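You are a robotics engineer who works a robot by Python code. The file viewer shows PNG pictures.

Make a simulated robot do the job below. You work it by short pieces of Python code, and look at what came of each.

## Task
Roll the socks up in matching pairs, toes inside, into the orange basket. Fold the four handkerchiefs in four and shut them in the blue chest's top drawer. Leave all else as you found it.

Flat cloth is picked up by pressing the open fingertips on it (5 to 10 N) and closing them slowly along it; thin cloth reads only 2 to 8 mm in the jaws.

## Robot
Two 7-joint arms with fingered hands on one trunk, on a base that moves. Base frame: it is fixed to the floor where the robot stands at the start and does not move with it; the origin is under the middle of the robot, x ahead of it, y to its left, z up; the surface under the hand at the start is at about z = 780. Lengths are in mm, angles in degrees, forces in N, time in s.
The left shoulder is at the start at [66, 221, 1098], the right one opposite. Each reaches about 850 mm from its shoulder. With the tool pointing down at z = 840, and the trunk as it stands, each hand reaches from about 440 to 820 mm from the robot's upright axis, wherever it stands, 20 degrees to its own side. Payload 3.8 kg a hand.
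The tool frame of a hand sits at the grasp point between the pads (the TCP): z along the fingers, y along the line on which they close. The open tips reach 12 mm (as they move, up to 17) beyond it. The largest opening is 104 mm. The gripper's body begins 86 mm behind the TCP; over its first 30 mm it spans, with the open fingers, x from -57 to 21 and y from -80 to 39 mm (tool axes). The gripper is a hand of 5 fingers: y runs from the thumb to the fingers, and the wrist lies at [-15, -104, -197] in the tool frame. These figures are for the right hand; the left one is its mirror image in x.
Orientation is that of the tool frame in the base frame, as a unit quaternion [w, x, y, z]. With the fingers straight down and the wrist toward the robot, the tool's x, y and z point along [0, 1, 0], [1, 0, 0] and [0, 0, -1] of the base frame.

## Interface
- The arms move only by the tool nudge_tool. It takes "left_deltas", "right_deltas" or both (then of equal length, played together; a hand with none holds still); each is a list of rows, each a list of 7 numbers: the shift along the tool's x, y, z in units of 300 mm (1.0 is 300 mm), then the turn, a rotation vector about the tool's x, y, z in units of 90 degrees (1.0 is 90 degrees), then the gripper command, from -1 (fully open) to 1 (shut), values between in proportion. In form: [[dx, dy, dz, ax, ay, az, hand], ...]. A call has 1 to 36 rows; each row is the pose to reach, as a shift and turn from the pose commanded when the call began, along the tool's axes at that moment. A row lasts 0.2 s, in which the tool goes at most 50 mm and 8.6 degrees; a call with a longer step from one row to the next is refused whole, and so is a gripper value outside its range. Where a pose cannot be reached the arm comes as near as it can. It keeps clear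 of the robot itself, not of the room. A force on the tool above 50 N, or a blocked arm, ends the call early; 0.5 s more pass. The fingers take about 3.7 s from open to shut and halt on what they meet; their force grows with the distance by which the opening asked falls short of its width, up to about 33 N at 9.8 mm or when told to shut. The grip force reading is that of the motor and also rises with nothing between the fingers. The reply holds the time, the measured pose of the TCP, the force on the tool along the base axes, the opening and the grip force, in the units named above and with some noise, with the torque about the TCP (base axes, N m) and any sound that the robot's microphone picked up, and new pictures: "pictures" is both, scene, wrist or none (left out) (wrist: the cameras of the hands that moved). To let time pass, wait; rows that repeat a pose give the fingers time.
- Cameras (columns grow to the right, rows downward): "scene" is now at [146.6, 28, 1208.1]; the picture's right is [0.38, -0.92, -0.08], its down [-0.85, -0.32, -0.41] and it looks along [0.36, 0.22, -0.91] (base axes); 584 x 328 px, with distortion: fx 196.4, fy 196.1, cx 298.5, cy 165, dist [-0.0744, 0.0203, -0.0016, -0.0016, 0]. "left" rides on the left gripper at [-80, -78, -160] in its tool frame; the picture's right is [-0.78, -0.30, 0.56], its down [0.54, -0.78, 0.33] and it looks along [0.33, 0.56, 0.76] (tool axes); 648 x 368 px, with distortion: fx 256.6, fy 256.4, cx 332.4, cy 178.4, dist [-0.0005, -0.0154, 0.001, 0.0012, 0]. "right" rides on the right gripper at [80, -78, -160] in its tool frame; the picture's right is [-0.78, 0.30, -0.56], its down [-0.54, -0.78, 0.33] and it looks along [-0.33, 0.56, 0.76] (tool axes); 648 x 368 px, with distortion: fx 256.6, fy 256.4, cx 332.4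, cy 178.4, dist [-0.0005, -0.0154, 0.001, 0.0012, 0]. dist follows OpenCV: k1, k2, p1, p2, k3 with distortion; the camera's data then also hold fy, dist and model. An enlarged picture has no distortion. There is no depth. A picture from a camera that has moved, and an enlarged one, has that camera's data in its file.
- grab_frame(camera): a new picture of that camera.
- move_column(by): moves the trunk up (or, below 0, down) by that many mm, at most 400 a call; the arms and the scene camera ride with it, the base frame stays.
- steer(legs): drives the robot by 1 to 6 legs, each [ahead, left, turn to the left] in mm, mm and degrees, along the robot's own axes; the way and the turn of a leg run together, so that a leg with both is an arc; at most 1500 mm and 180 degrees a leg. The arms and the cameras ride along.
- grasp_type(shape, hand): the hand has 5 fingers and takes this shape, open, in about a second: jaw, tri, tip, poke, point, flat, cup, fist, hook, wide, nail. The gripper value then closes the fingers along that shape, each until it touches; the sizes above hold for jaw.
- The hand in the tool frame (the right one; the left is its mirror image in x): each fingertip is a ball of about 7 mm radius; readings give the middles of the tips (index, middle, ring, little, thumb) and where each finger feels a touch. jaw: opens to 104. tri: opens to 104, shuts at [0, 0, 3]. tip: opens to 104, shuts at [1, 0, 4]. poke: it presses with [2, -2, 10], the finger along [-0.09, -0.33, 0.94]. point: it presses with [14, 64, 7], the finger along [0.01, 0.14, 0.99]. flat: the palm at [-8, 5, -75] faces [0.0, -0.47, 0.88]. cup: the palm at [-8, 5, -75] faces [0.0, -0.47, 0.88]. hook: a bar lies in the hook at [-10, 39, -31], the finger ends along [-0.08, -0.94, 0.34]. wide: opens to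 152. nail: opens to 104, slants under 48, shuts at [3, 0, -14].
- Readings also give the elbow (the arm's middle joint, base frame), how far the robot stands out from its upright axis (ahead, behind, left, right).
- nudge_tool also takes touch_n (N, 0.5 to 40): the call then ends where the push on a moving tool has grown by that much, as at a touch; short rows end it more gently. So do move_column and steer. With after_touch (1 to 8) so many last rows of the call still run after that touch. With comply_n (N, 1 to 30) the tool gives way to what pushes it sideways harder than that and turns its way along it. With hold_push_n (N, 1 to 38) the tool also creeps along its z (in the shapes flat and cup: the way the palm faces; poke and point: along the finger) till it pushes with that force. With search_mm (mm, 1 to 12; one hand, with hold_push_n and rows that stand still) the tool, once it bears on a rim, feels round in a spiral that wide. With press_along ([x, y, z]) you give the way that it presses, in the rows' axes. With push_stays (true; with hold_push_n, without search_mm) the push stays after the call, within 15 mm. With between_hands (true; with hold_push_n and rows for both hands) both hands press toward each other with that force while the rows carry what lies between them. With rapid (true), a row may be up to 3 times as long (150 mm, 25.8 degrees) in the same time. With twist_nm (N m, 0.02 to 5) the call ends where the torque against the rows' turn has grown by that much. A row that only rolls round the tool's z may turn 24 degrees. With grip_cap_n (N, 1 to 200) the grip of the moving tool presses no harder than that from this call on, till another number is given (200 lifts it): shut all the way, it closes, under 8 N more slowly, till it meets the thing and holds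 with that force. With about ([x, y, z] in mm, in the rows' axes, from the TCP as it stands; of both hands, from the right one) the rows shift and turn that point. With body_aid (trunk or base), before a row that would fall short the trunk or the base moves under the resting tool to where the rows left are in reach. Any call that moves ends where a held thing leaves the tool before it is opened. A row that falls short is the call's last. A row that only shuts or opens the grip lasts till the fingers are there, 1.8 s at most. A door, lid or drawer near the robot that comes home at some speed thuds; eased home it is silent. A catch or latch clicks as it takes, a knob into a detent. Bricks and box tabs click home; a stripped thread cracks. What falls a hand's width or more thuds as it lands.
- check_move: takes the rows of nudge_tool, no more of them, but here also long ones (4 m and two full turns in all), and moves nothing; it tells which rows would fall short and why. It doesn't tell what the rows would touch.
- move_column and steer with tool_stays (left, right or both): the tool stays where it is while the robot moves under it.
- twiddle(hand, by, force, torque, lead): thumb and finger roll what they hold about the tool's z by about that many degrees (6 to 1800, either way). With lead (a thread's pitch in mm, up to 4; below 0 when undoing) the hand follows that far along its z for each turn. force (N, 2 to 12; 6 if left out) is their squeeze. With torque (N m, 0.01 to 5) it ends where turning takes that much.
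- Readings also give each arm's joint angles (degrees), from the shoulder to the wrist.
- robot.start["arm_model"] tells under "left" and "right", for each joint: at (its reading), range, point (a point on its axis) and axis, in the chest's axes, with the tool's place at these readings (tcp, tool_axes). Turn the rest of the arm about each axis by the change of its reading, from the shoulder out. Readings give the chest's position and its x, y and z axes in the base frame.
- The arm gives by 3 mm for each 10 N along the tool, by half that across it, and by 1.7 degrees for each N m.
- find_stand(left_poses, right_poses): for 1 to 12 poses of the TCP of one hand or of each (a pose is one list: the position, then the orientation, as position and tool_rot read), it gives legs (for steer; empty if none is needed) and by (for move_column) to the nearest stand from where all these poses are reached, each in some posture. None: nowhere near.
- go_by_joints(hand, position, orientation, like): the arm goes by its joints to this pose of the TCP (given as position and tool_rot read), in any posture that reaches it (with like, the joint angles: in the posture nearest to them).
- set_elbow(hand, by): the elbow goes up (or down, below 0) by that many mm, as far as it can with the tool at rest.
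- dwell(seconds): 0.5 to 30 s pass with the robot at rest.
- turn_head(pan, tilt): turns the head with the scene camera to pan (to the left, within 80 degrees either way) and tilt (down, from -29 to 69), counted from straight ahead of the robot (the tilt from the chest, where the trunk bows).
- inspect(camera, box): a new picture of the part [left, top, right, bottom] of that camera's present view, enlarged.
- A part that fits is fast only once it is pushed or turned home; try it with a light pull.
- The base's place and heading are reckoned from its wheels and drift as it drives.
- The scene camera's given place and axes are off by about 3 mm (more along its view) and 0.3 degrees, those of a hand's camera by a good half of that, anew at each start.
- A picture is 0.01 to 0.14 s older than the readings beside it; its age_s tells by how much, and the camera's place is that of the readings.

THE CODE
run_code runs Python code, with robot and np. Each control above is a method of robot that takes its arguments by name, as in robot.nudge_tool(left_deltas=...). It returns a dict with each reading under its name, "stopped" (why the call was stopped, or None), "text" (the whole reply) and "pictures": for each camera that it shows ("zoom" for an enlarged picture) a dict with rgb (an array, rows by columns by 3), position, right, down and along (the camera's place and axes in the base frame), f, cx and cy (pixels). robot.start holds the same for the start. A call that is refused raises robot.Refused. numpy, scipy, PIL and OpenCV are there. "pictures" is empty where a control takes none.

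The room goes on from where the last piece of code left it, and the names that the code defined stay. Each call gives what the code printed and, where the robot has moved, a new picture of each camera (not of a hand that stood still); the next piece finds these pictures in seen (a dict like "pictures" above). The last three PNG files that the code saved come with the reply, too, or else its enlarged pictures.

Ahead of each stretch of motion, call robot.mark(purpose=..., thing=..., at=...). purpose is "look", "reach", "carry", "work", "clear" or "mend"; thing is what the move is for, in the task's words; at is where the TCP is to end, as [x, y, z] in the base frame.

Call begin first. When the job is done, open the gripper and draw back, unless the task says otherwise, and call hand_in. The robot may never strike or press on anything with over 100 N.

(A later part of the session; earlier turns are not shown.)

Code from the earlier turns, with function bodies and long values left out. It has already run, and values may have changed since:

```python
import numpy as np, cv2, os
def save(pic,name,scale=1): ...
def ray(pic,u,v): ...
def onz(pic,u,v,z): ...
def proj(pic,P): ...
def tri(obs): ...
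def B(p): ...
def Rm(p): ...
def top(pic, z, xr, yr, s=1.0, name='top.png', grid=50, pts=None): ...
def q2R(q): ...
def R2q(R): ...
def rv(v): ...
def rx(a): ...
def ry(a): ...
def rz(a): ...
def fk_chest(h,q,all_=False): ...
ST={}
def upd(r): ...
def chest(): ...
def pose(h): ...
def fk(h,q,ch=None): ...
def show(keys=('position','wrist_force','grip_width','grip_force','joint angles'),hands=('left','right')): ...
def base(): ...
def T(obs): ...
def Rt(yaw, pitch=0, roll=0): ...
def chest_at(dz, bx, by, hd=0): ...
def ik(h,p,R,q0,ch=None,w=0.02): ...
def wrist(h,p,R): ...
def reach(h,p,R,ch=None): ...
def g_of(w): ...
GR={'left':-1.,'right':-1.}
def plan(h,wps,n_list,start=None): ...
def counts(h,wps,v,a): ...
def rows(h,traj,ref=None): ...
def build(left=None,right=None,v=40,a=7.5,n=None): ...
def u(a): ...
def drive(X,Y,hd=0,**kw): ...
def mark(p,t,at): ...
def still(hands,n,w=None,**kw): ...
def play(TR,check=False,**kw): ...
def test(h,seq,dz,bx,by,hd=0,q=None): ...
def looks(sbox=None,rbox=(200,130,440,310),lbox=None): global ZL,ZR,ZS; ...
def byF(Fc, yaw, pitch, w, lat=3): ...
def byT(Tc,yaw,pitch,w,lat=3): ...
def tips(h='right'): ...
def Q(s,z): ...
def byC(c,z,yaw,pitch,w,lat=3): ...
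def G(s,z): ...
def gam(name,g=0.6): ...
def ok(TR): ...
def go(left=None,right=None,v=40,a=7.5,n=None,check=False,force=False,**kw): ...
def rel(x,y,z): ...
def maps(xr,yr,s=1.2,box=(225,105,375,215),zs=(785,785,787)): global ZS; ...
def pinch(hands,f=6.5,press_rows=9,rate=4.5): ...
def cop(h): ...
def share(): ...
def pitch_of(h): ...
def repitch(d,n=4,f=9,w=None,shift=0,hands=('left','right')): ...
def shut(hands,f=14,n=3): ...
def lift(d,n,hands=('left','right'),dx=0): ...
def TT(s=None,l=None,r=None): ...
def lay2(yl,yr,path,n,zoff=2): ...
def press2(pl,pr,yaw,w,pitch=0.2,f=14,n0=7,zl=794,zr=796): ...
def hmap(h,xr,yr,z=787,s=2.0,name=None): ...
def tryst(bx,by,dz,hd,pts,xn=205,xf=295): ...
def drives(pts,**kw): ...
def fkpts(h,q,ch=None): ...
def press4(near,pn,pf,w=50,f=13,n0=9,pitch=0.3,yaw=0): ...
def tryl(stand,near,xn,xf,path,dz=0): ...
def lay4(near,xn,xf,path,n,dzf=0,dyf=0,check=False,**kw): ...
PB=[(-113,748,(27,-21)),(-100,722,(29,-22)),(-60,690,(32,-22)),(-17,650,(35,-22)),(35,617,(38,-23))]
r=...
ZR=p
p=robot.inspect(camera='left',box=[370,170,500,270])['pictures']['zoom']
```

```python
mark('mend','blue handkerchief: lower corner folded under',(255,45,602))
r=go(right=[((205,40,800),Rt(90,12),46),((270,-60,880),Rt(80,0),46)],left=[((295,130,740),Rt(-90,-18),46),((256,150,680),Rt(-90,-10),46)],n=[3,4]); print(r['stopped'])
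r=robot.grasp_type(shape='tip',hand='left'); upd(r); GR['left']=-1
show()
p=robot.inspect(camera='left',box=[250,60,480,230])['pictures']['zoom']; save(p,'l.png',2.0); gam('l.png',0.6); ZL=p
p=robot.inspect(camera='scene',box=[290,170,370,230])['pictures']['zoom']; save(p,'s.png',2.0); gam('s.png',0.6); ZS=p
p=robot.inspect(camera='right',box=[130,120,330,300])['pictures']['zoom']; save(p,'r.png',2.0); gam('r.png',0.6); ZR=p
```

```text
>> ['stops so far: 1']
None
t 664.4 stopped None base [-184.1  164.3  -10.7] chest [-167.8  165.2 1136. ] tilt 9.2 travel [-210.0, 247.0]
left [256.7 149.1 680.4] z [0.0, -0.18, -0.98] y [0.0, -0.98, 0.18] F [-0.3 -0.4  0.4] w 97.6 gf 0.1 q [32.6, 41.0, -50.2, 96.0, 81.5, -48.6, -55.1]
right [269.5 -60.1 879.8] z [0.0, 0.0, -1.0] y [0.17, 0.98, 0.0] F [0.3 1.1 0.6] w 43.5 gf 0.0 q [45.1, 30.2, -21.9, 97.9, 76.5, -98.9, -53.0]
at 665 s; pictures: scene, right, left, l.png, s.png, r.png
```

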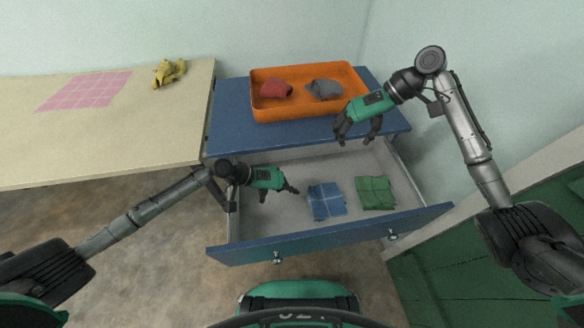

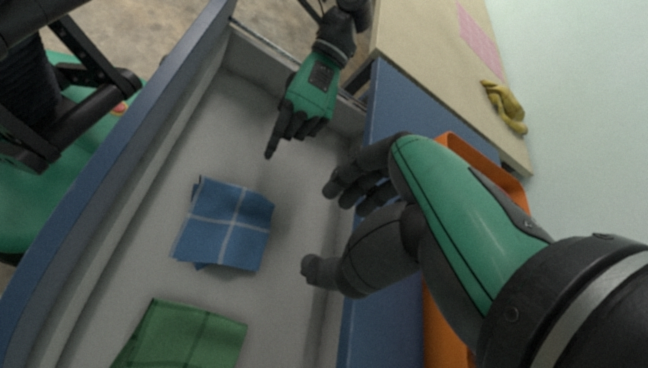

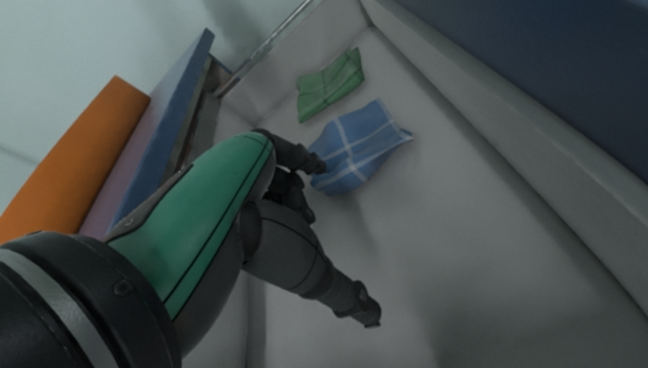

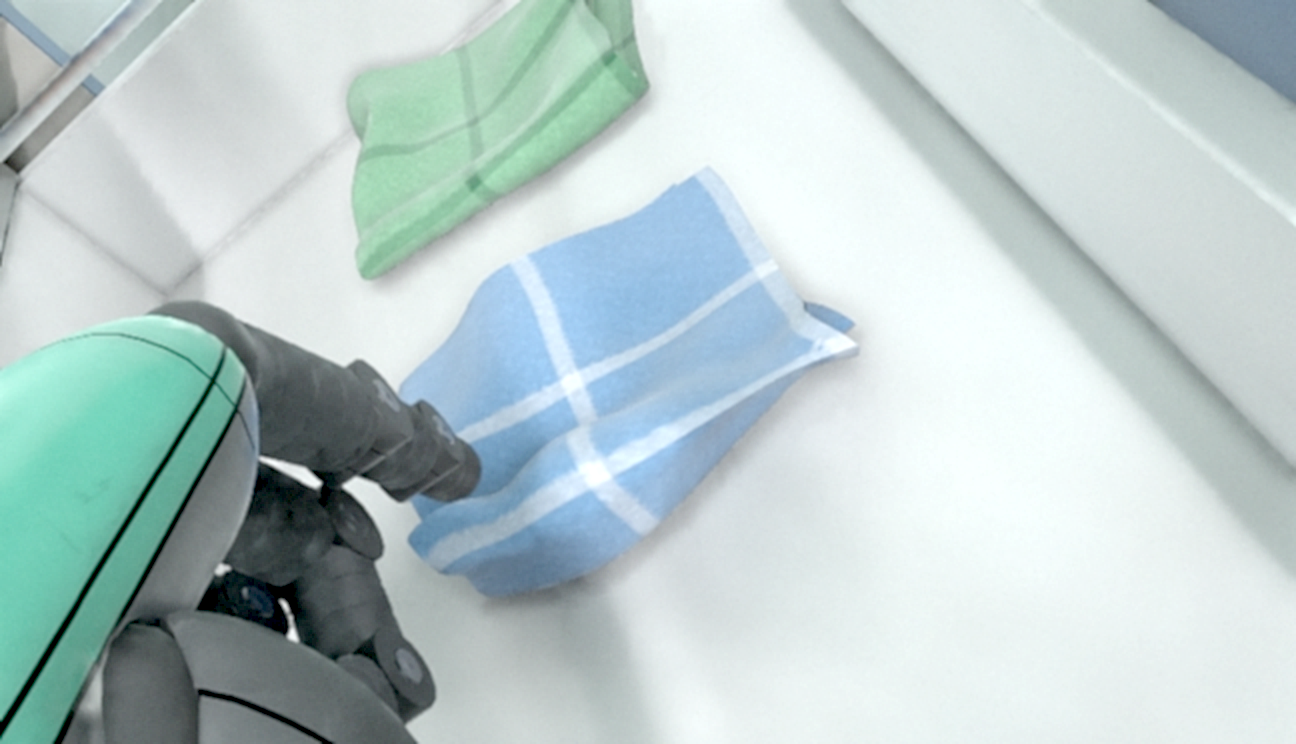

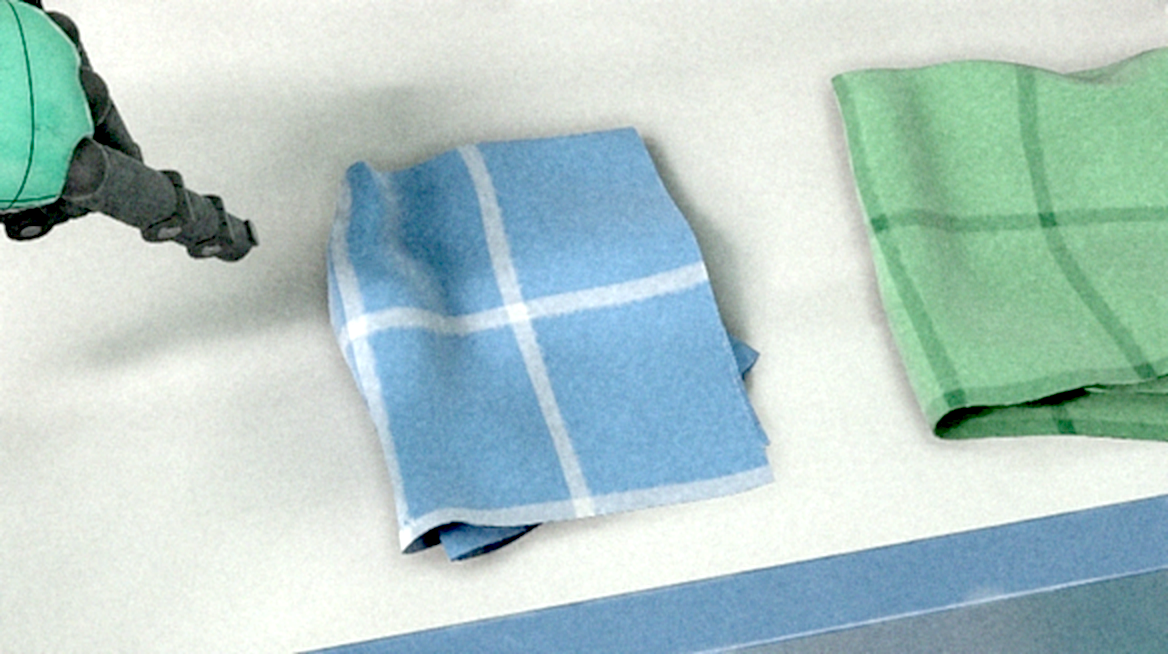

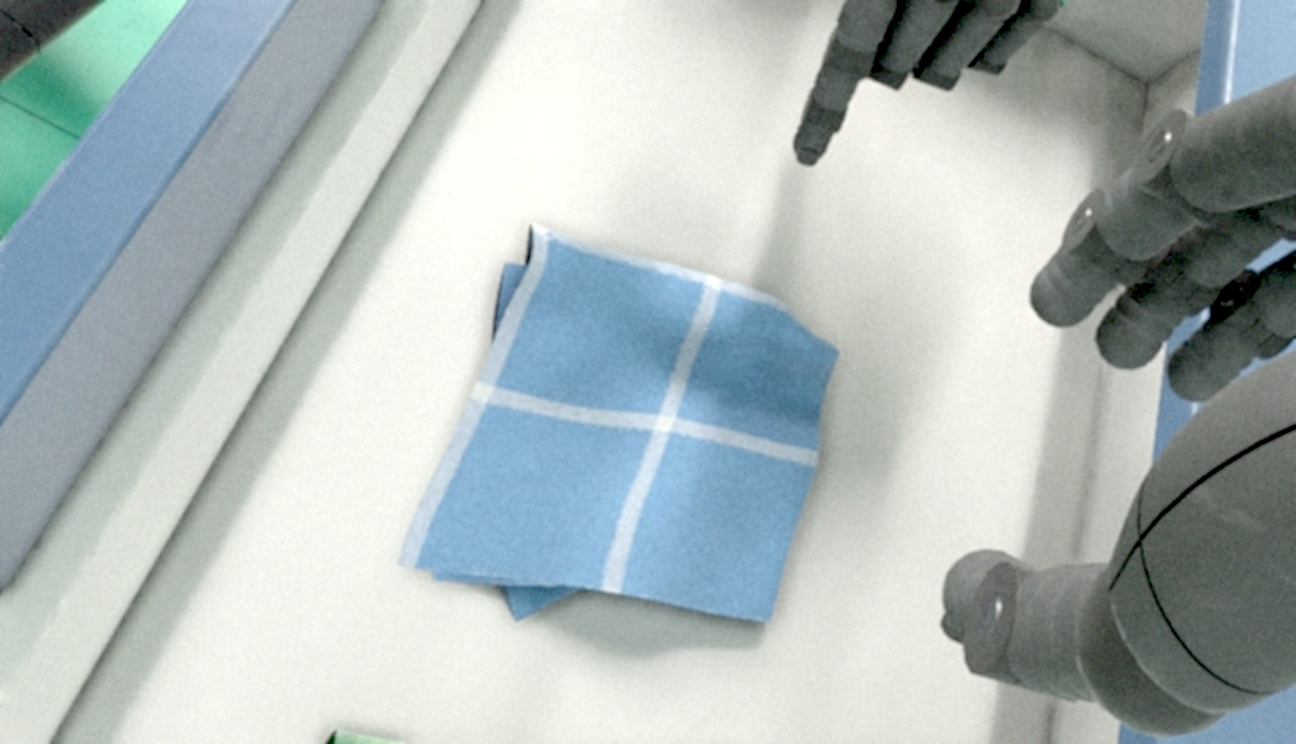

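```python
def T2(s=None,l=None,r=None,k=2.0):
    o=[]
    if s is not None:o.append((ZS,s[0]/k,s[1]/k))
    if l is not None:o.append((ZL,l[0]/k,l[1]/k))
    if r is not None:o.append((ZR,r[0]/k,r[1]/k))
    p,e=T(o); return p.round(0).tolist(),e
print('ridge mid',T2((356,330),(593,470),(713,283)))
print('cross',T2((517,313),(572,383),(667,425)))
print('hem mid',T2((704,270),(521,258),(612,591)))
print('near ridge',T2((408,532),(835,343),(542,235)))
print('C',T2((355,163),(410,542),(838,349)))
print('Mr',T2((636,127),(401,388),(768,622)))
print('L1',T2((773,481),(708,167),(401,566)))
print('peek',T2((759,353),None,(518,618)))
print('inner ridge',T2((452,560),(854,323),(504,265)))
```

```text
ridge mid ([249.0, 50.0, 627.0], [2.6, 2.5, 1.0])
cross ([253.0, -7.0, 608.0], [3.2, 1.9, 1.8])
hem mid ([254.0, -72.0, 612.0], [2.9, 1.2, 2.0])
near ridge ([183.0, 47.0, 614.0], [2.2, 1.4, 1.4])
C ([305.0, 39.0, 634.0], [2.9, 2.2, 1.4])
Mr ([318.0, -69.0, 603.0], [3.6, 2.1, 2.1])
L1 ([187.0, -78.0, 590.0], [3.2, 1.6, 2.1])
peek ([228.0, -87.0, 599.0], [2.5, 2.5])
inner ridge ([176.0, 34.0, 603.0], [2.6, 2.1, 1.7])
at 665 s; pictures: none, as the robot has not moved
```

```python
r=go(left=[((252,50,665),Rt(-90,0),32),((252,47,650),None,32),((252,47,612),None,32)],n=[9,3,4]); print(r['stopped']); show(hands=('left',)); print(tips('left')[[0,4]])
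p=robot.inspect(camera='left',box=[250,130,460,310])['pictures']['zoom']; save(p,'l.png',1.6); gam('l.png',0.6); ZL=p
p=robot.inspect(camera='right',box=[150,130,310,290])['pictures']['zoom']; save(p,'r.png',1.8); gam('r.png',0.6); ZR=p
```

```text
>> ['stops so far: 1']
None
t 668.2 stopped None base [-184.1  164.3  -10.7] chest [-167.8  165.1 1135.9] tilt 9.2 travel [-210.0, 247.0]
left [251.1  46.8 611.9] z [-0.0, 0.0, -1.0] y [0.0, -1.0, -0.0] F [-0.1 -0.3  0.6] w 34.2 gf 0.1 q [41.4, 18.9, -62.1, 75.5, 62.2, -48.7, -42.6]
[[251.1  23.4 607.9]
 [250.8  72.5 608.7]]
at 668 s; pictures: scene, left, l.png, r.png
```

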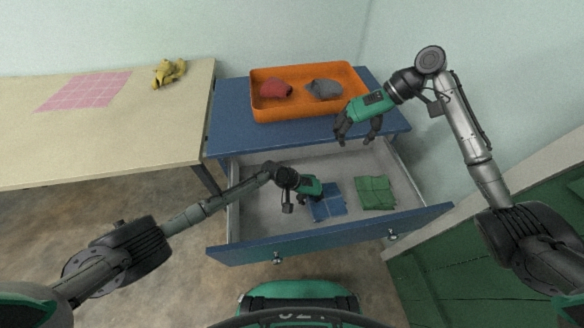

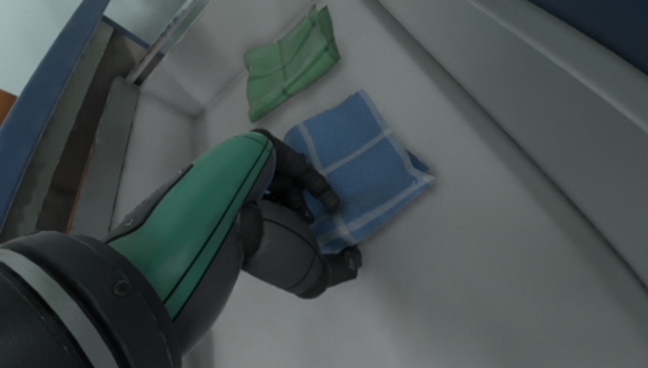

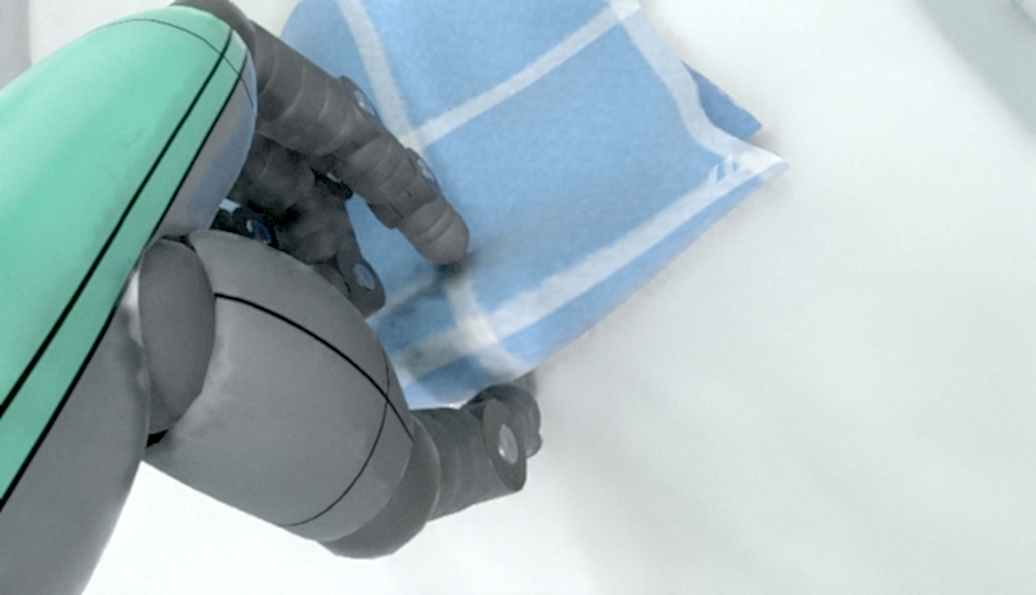

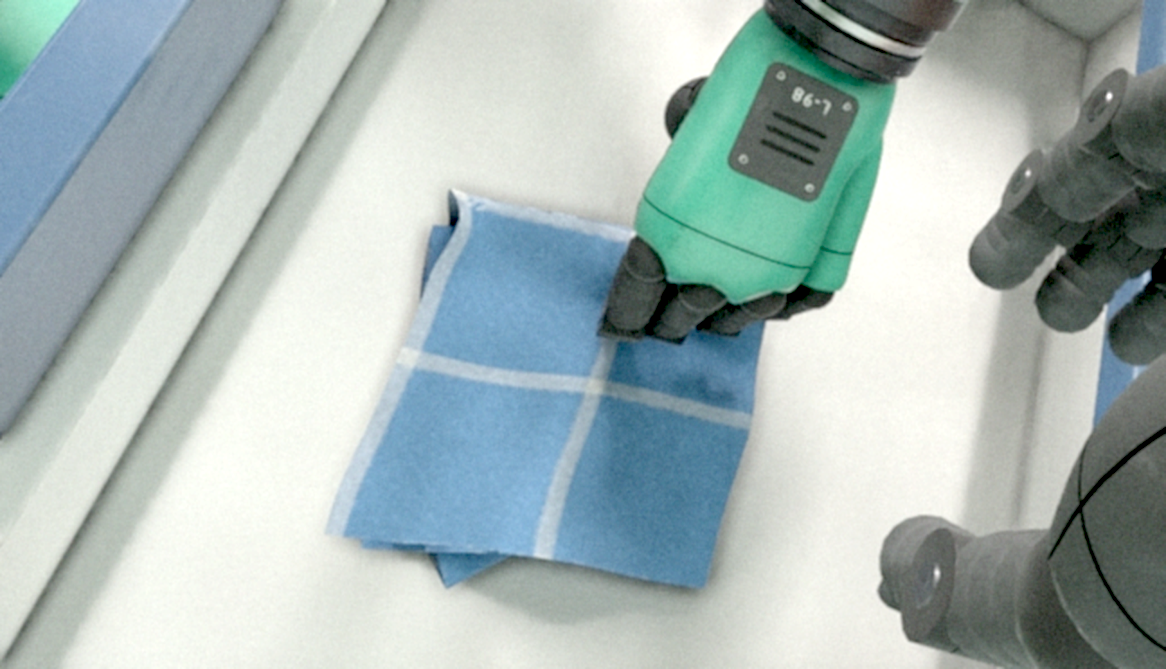

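```python
r=go(left=[((251,47,607),None,32)],n=[1]); print(r['stopped'])
r=still(['left'],2,w=0,grip_cap_n=18); print(r['stopped']); show(hands=('left',)); print(tips('left')[[0,4]])
r=go(left=[((251,47,660),None,0)],n=[5]); print(r['stopped']); show(hands=('left',))
p=robot.inspect(camera='left',box=[250,130,460,310])['pictures']['zoom']; save(p,'l.png',1.6); gam('l.png',0.6); ZL=p
p=robot.inspect(camera='scene',box=[290,160,370,230])['pictures']['zoom']; save(p,'s.png',2.0); gam('s.png',0.6); ZS=p
```

```text
>> ['stops so far: 1']
None
  >> ['stops so far: 1']
None
t 670.5 stopped None base [-184.1  164.3  -10.7] chest [-167.9  165.2 1135.9] tilt 9.2 travel [-210.0, 247.0]
left [251.7  47.  607. ] z [0.0, 0.0, -1.0] y [0.0, -1.0, 0.0] F [-0.3 -0.5  0.8] w 10.7 gf 18.0 q [41.2, 18.5, -62.1, 74.3, 62.4, -48.1, -43.4]
[[248.6  42.7 604.9]
 [249.8  56.6 606. ]]
  >> ['stops so far: 1']
None
t 672.0 stopped None base [-184.1  164.3  -10.7] chest [-167.9  165.2 1135.9] tilt 9.2 travel [-210.0, 247.0]
left [250.8  47.1 659.7] z [0.0, 0.0, -1.0] y [0.0, -1.0, 0.0] F [-0.3 -0.5  0.3] w 5.0 gf 18.1 q [42.9, 22.1, -60.8, 84.6, 60.5, -53.9, -36.1]
at 672 s; pictures: scene, left, l.png, s.png
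```

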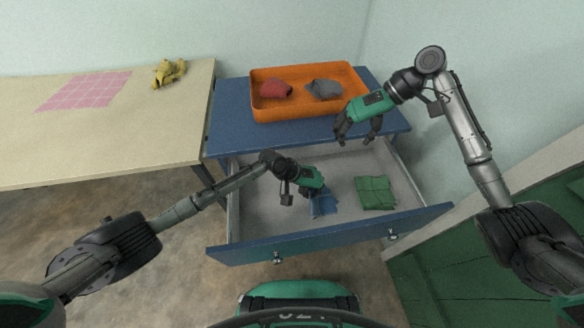

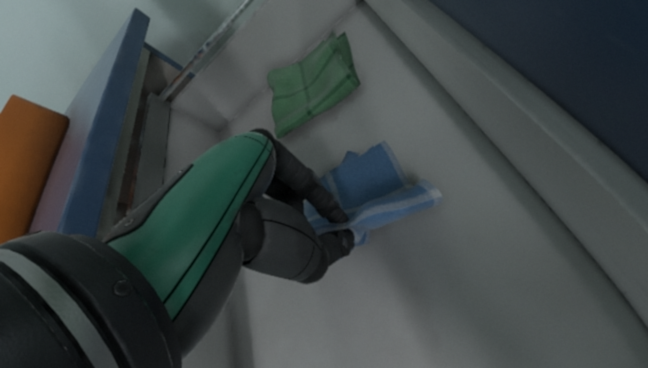

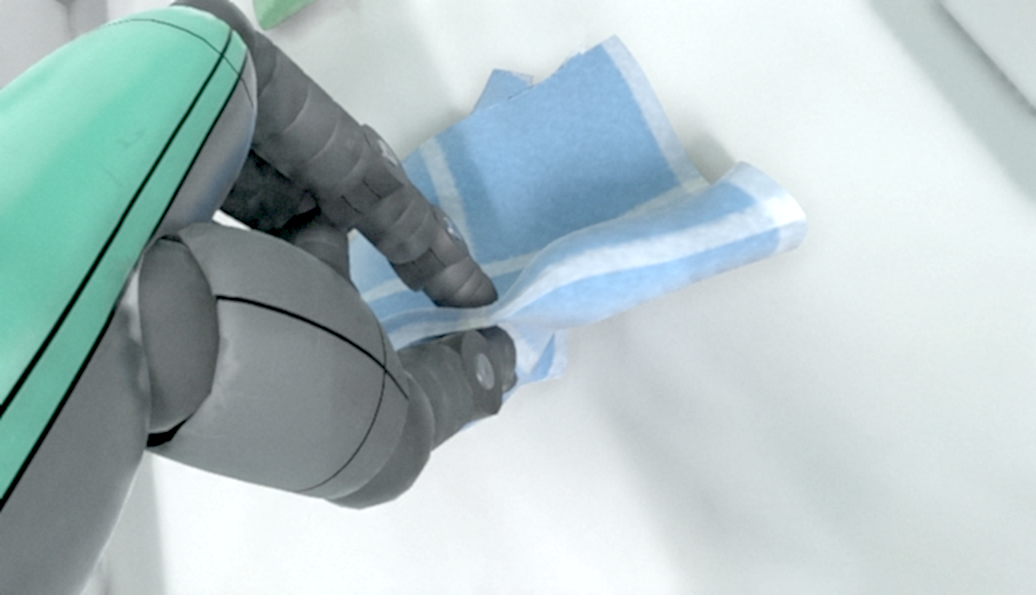

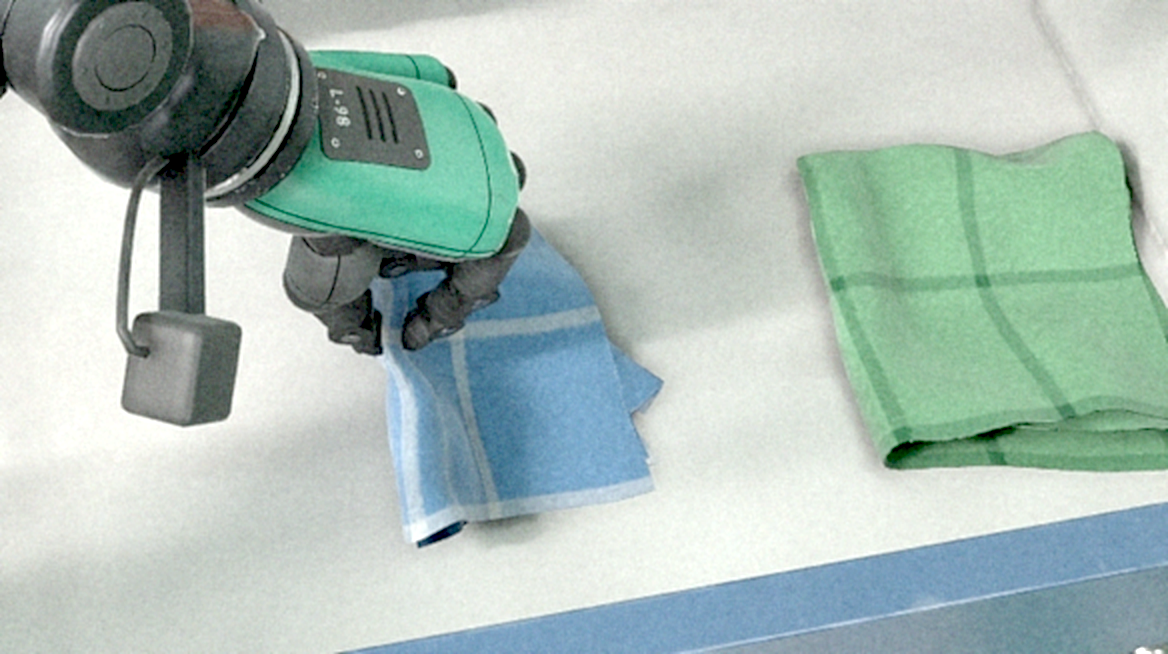

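```python
r=go(left=[((251,70,745),None,0),((251,170,790),Rt(-90,10),0)],n=[4,5]); print(r['stopped']); show(hands=('left',))
p=robot.inspect(camera='left',box=[250,130,480,330])['pictures']['zoom']; save(p,'l.png',2.0); gam('l.png',0.6); ZL=p
p=robot.inspect(camera='scene',box=[230,130,330,220])['pictures']['zoom']; save(p,'s.png',2.0); gam('s.png',0.6); ZS=p
p=robot.inspect(camera='right',box=[230,20,400,180])['pictures']['zoom']; save(p,'r.png',2.0); gam('r.png',0.6); ZR=p
```

```text
>> ['stops so far: 1']
None
t 674.2 stopped None base [-184.1  164.3  -10.7] chest [-167.8  165.6 1135.7] tilt 9.2 travel [-210.0, 247.0]
left [252.2 170.3 790.6] z [0.0, 0.17, -0.98] y [-0.0, -0.98, -0.17] F [ 0.1 -0.4  0.2] w 5.0 gf 18.3 q [49.3, 42.9, -53.7, 111.2, 68.5, -75.1, -26.0]
at 676 s; pictures: scene, left, l.png, s.png, r.png
```

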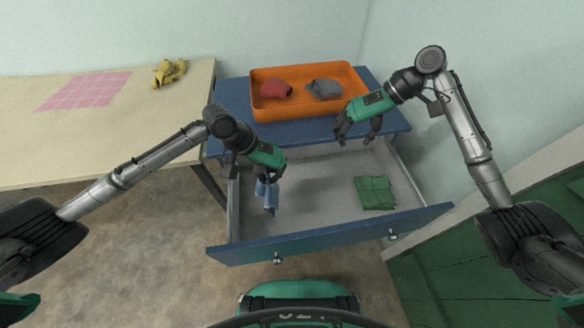

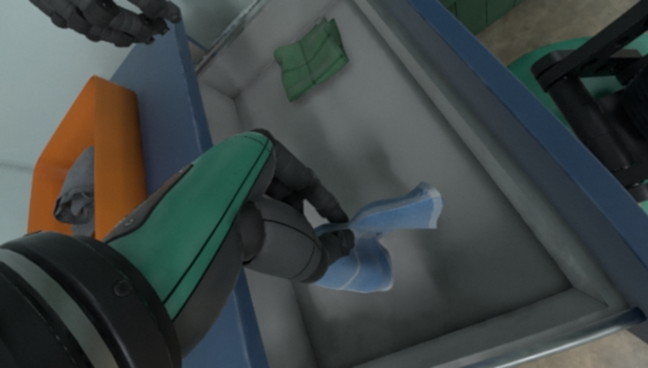

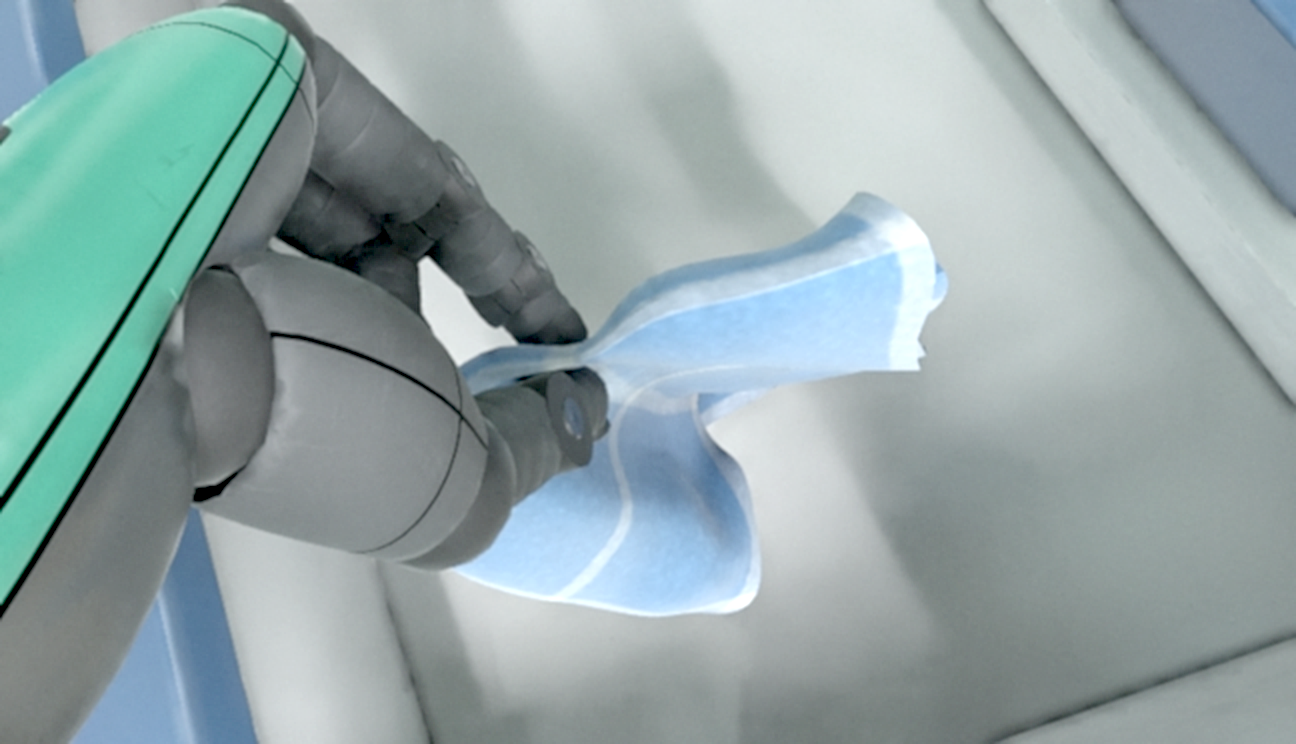

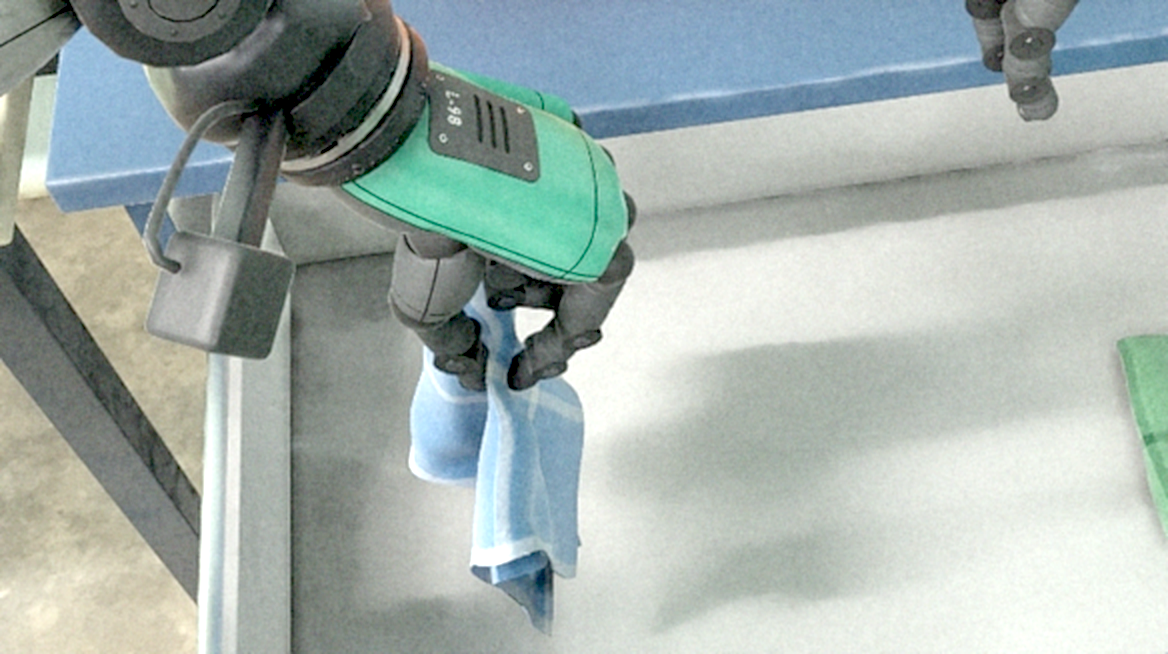

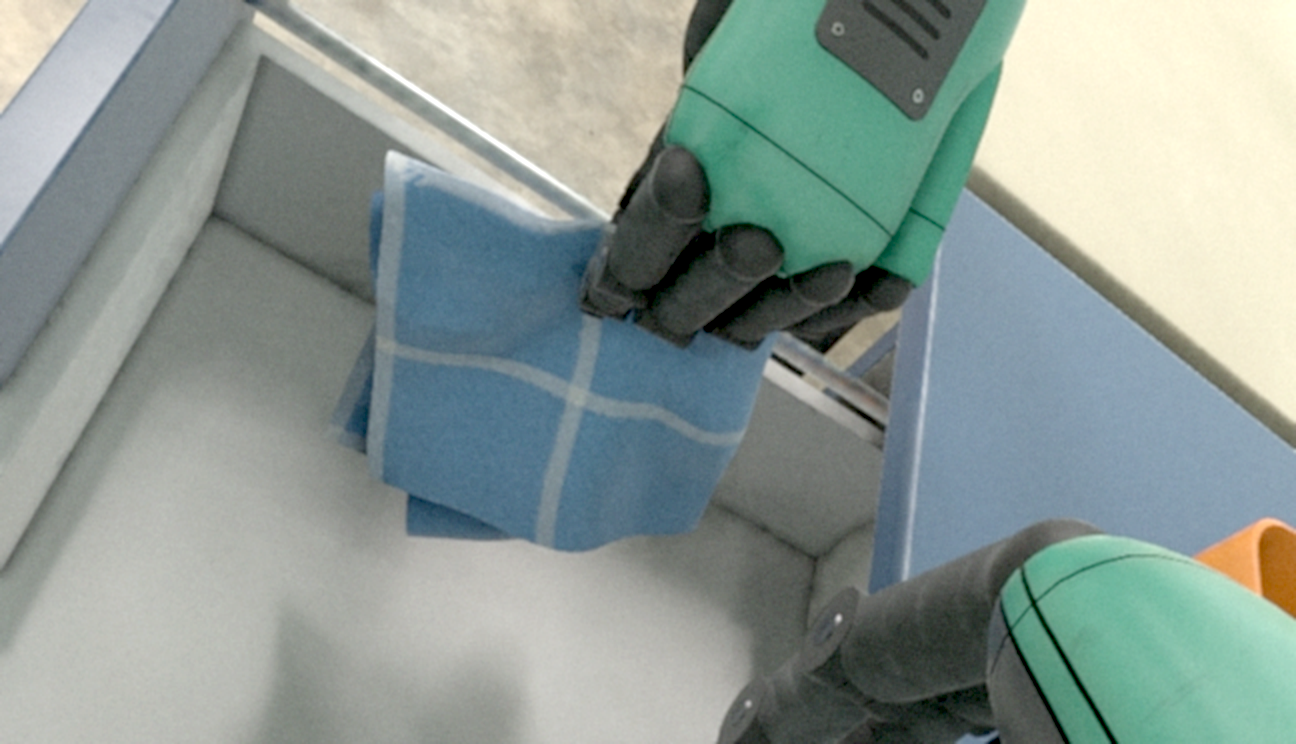

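```python
print(T2((550,635),None,(330,432)),T2((575,578),None,(370,478)),T2((553,600),None,(408,535)),T2((410,465),(750,602),None))
mark('carry','blue handkerchief: lay it in the drawer again',(251,100,611))
r=go(left=[((251,y,z),Rt(-90,p),0) for y,z,p in [(236,755,15),(228,716,20),(192,672,28),(148,632,35),(100,611,40)]],n=[4,2,4,4,4]); print(r['stopped']); show(hands=('left',))
p=robot.inspect(camera='left',box=[230,150,500,368])['pictures']['zoom']; save(p,'l.png',1.6); gam('l.png',0.6); ZL=p
p=robot.inspect(camera='scene',box=[225,150,325,235])['pictures']['zoom']; save(p,'s.png',2.0); gam('s.png',0.6); ZS=p
```

```text
([199.0, 172.0, 653.0], [2.4, 2.4]) ([219.0, 157.0, 660.0], [1.0, 1.0]) ([240.0, 173.0, 608.0], [8.9, 8.9]) ([289.0, 228.0, 657.0], [2.0, 2.0])
  >> ['stops so far: 1']
None
t 680.4 stopped None base [-184.1  164.3  -10.7] chest [-168.   164.5 1136.1] tilt 9.2 travel [-210.0, 247.0]
left [249.7  99.5 610.7] z [-0.01, 0.65, -0.76] y [-0.0, -0.76, -0.65] F [-0.1 -0.1  0.7] w 5.0 gf 18.2 q [53.0, 4.3, -73.4, 60.5, 43.1, -80.0, -24.3]
at 681 s; pictures: scene, left, l.png, s.png
```

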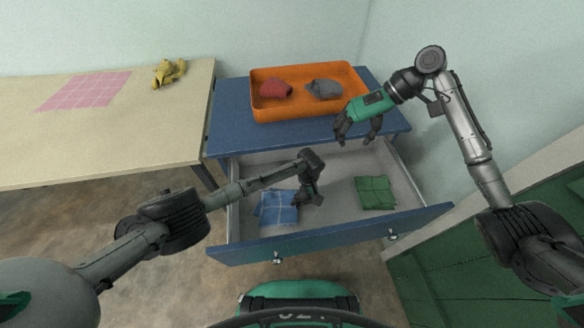

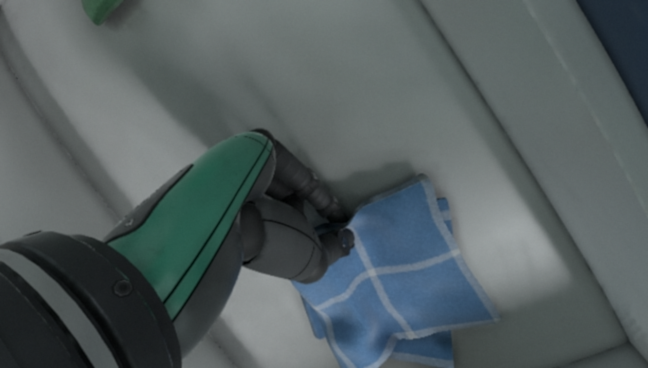

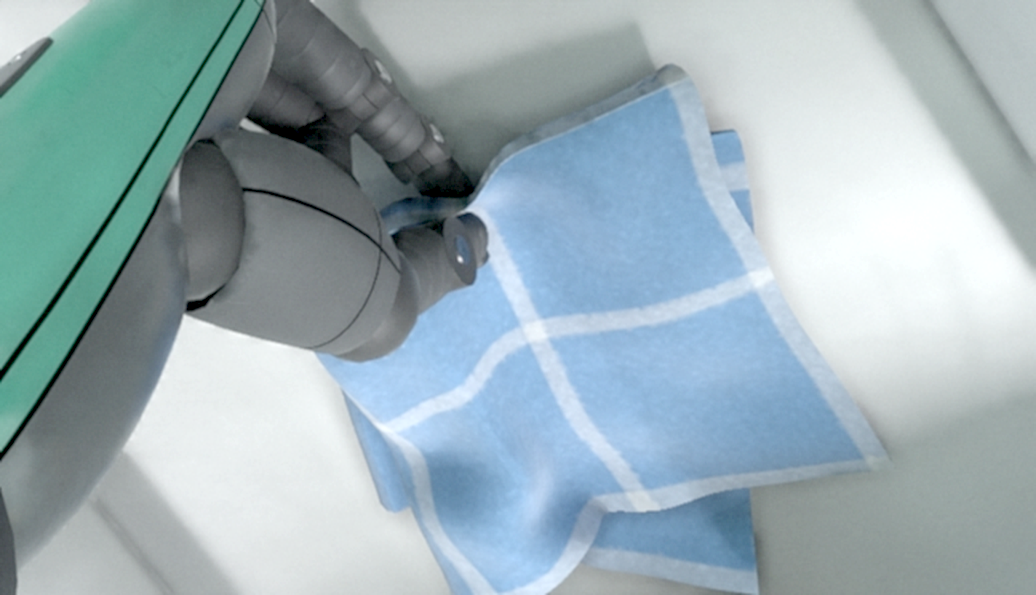

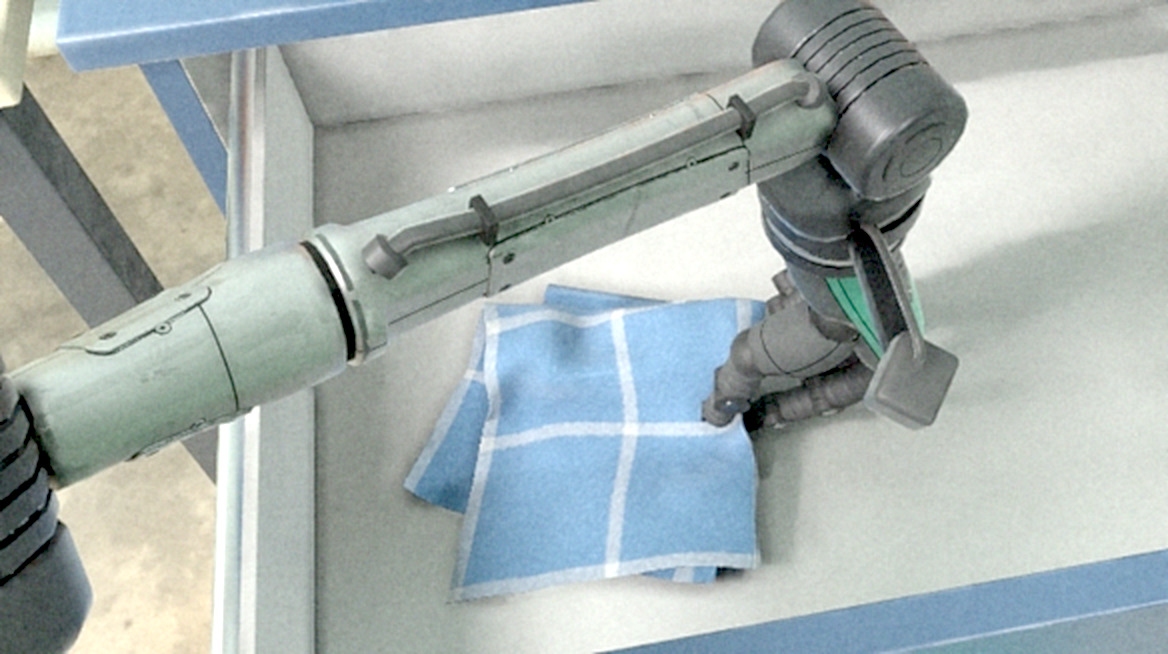

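```python
mark('clear','blue handkerchief',(250,110,690))
r=go(left=[((250,89,620),None,26),((250,72,645),None,34),((235,120,700),Rt(-85,15),46)],n=[6,2,4]); print(r['stopped']); show(hands=('left',))
p=robot.inspect(camera='left',box=[300,150,500,368])['pictures']['zoom']; save(p,'l.png',2.0); gam('l.png',0.6); ZL=p
p=robot.inspect(camera='scene',box=[235,170,315,235])['pictures']['zoom']; save(p,'s.png',2.0); gam('s.png',0.6); ZS=p
p=robot.inspect(camera='right',box=[220,60,350,190])['pictures']['zoom']; save(p,'r.png',2.0); gam('r.png',0.6); ZR=p
```

```text
>> ['stops so far: 1']
None
t 683.5 stopped None base [-184.1  164.3  -10.7] chest [-168.   164.6 1136.4] tilt 9.2 travel [-210.0, 247.0]
left [235.2 120.3 699.8] z [-0.02, 0.26, -0.97] y [0.08, -0.96, -0.26] F [ 0.  -0.2  0.8] w 44.7 gf 0.1 q [44.8, 30.3, -60.9, 100.1, 52.0, -71.8, -18.8]
at 683 s; pictures: scene, left, l.png, s.png, r.png
```

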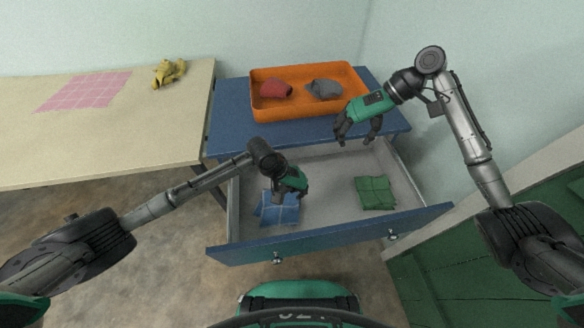

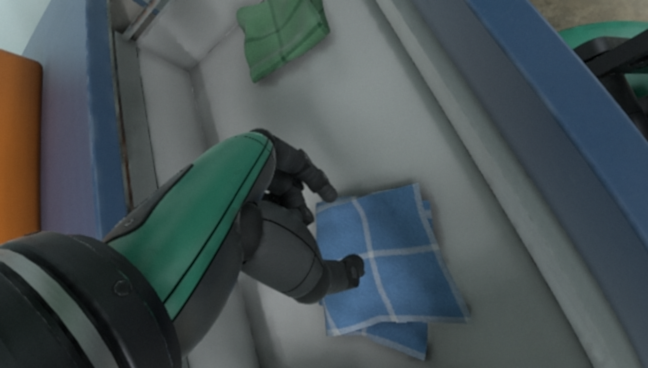

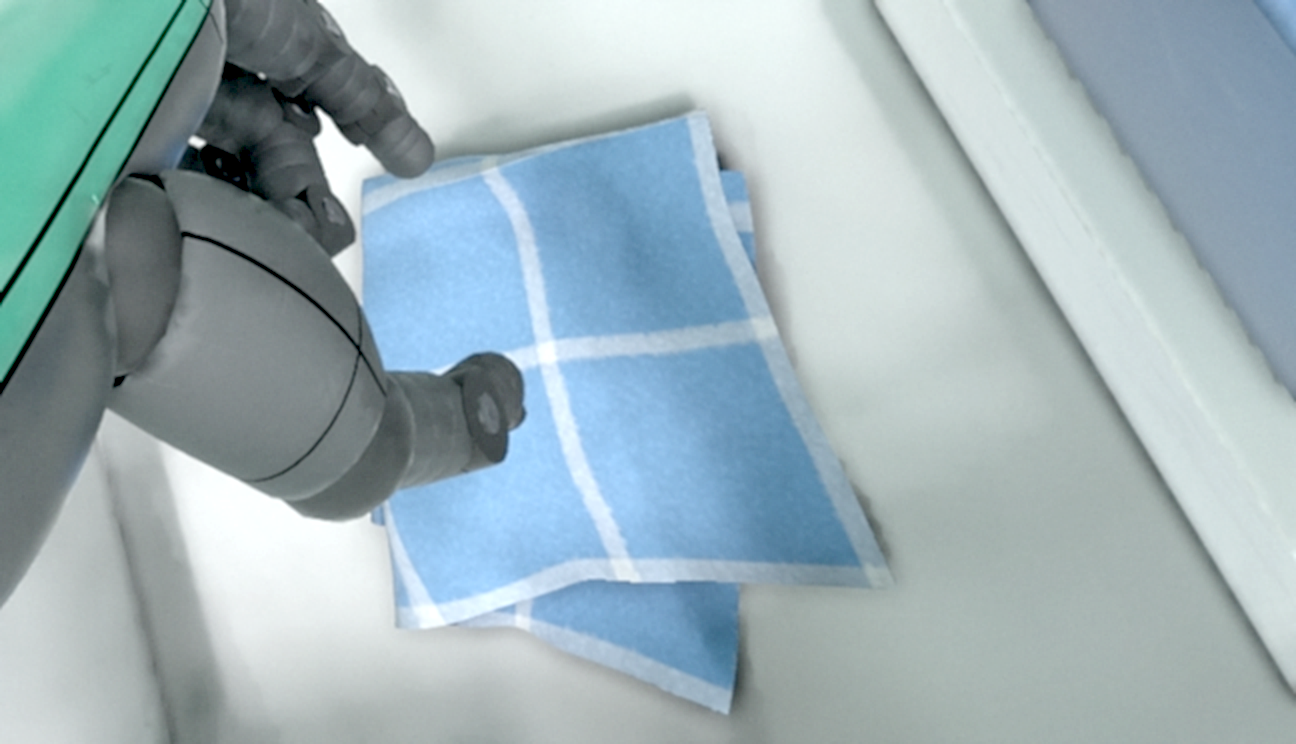

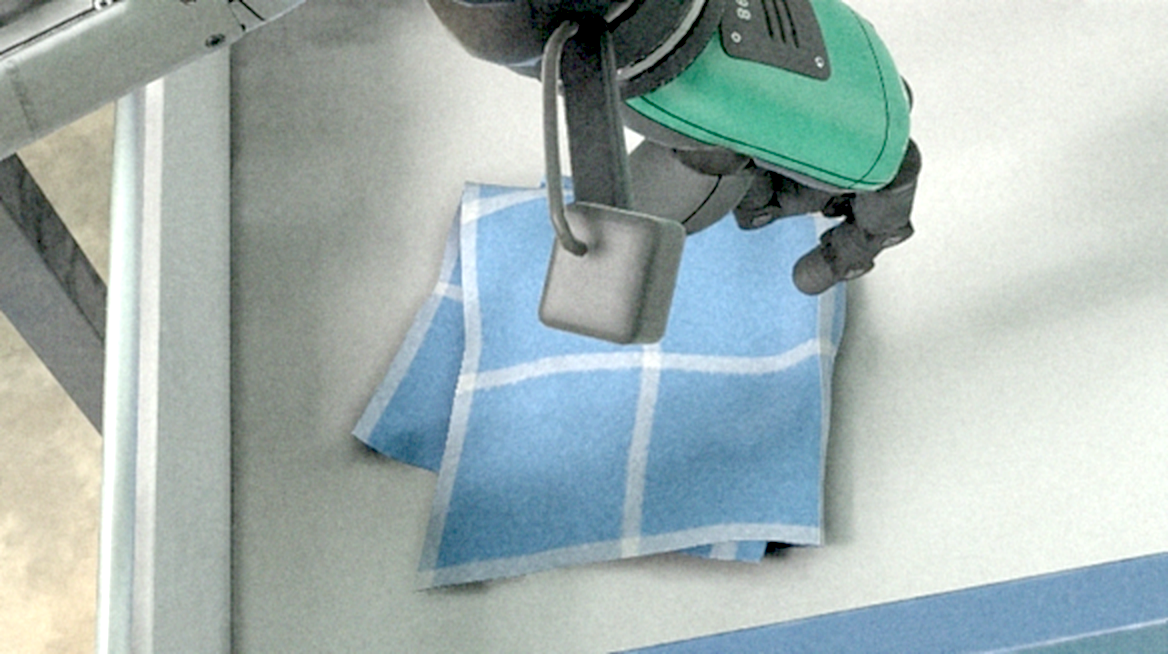

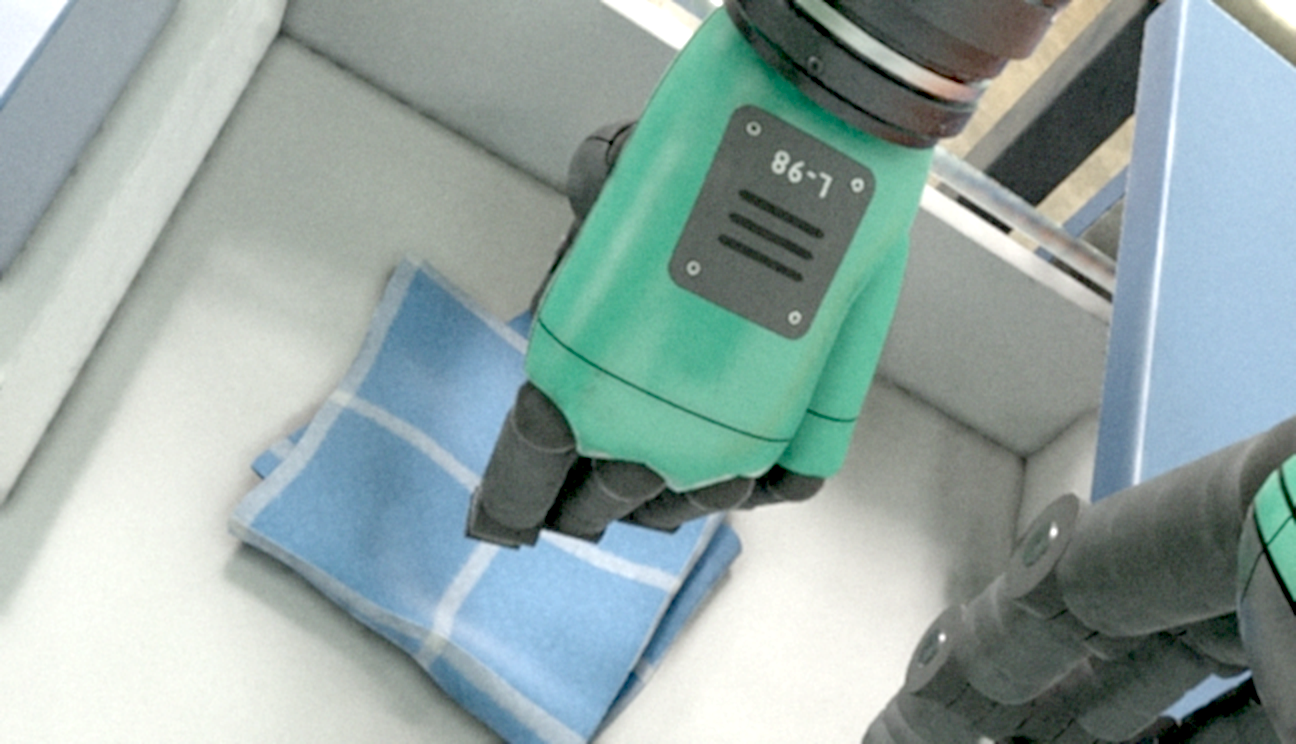

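```python
print('A',T2((418,589),(894,587),(408,256)))
print('B',T2((351,434),(729,713),None))
print('Ml',T2((466,182),(398,628),None))
print('ridge near',T2((823,543),(703,112),(230,528)))
print('inner ridge',T2((760,561),(742,171),(251,467)))
print('Mr?',T2((541,181),(371,521),None))
top(ZL,594,(150,350),(60,290),3,'a.png',20); gam('a.png',0.7)
```

```text
A ([194.0, 236.0, 590.0], [1.5, 2.2, 0.9])
B ([252.0, 255.0, 595.0], [1.2, 1.2])
Ml ([320.0, 202.0, 638.0], [0.7, 0.7])
ridge near ([179.0, 99.0, 605.0], [2.0, 2.0, 0.8])
inner ridge ([177.0, 121.0, 606.0], [2.0, 2.0, 0.8])
Mr? ([312.0, 173.0, 645.0], [2.1, 2.1])
at 683 s; pictures: a.png
```

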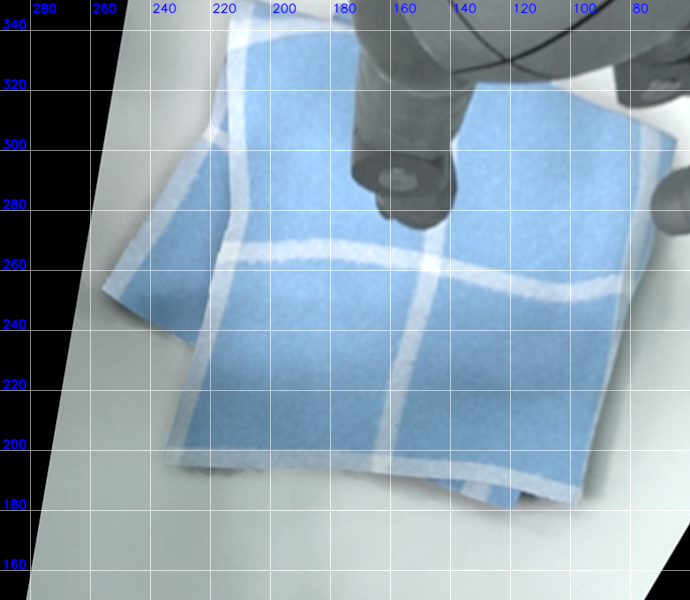

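```python
q=ST['left_joint angles']
for pt,R in [((230,190,690),Rt(-125,5)),((228.5,236.5,640),Rt(-165,0)),((228.5,236.5,600),Rt(-165,0))]:
    A=ik('left',np.array(pt,float),R,q); q=A[0]
    print(np.round(A[0]),round(float(A[1]),2),int(reach('left',np.array(pt,float),R)),fkpts('left',A[0])[3:7].round(0).tolist())
go(left=[((230,190,690),Rt(-125,5),45),((228.5,236.5,635),Rt(-165,0),45)],check=True)
S=robot.inspect(camera='scene',box=[200,130,300,260])['pictures']['zoom']; save(S,'s.png',2.0); ZS=S
p=robot.grab_frame(camera='right')['pictures']['right']; save(p,'r.png',2.0); ZR=p
```

```text
[ 42.  38. -54.  95.  79. -77. -75.] 0.0 462 [[85.0, 506.0, 933.0], [163.0, 434.0, 908.0], [292.0, 252.0, 896.0], [275.0, 229.0, 849.0]]
[  48.   31.  -62.   75.   82.  -94. -119.] 0.01 528 [[108.0, 469.0, 933.0], [189.0, 411.0, 890.0], [333.0, 249.0, 837.0], [301.0, 240.0, 793.0]]
[  47.   28.  -63.   66.   80.  -91. -125.] 0.0 551 [[106.0, 451.0, 924.0], [186.0, 400.0, 871.0], [333.0, 249.0, 797.0], [301.0, 240.0, 753.0]]
12 rows: ['every row is in reach']
at 683 s; pictures: scene, s.png, r.png
```

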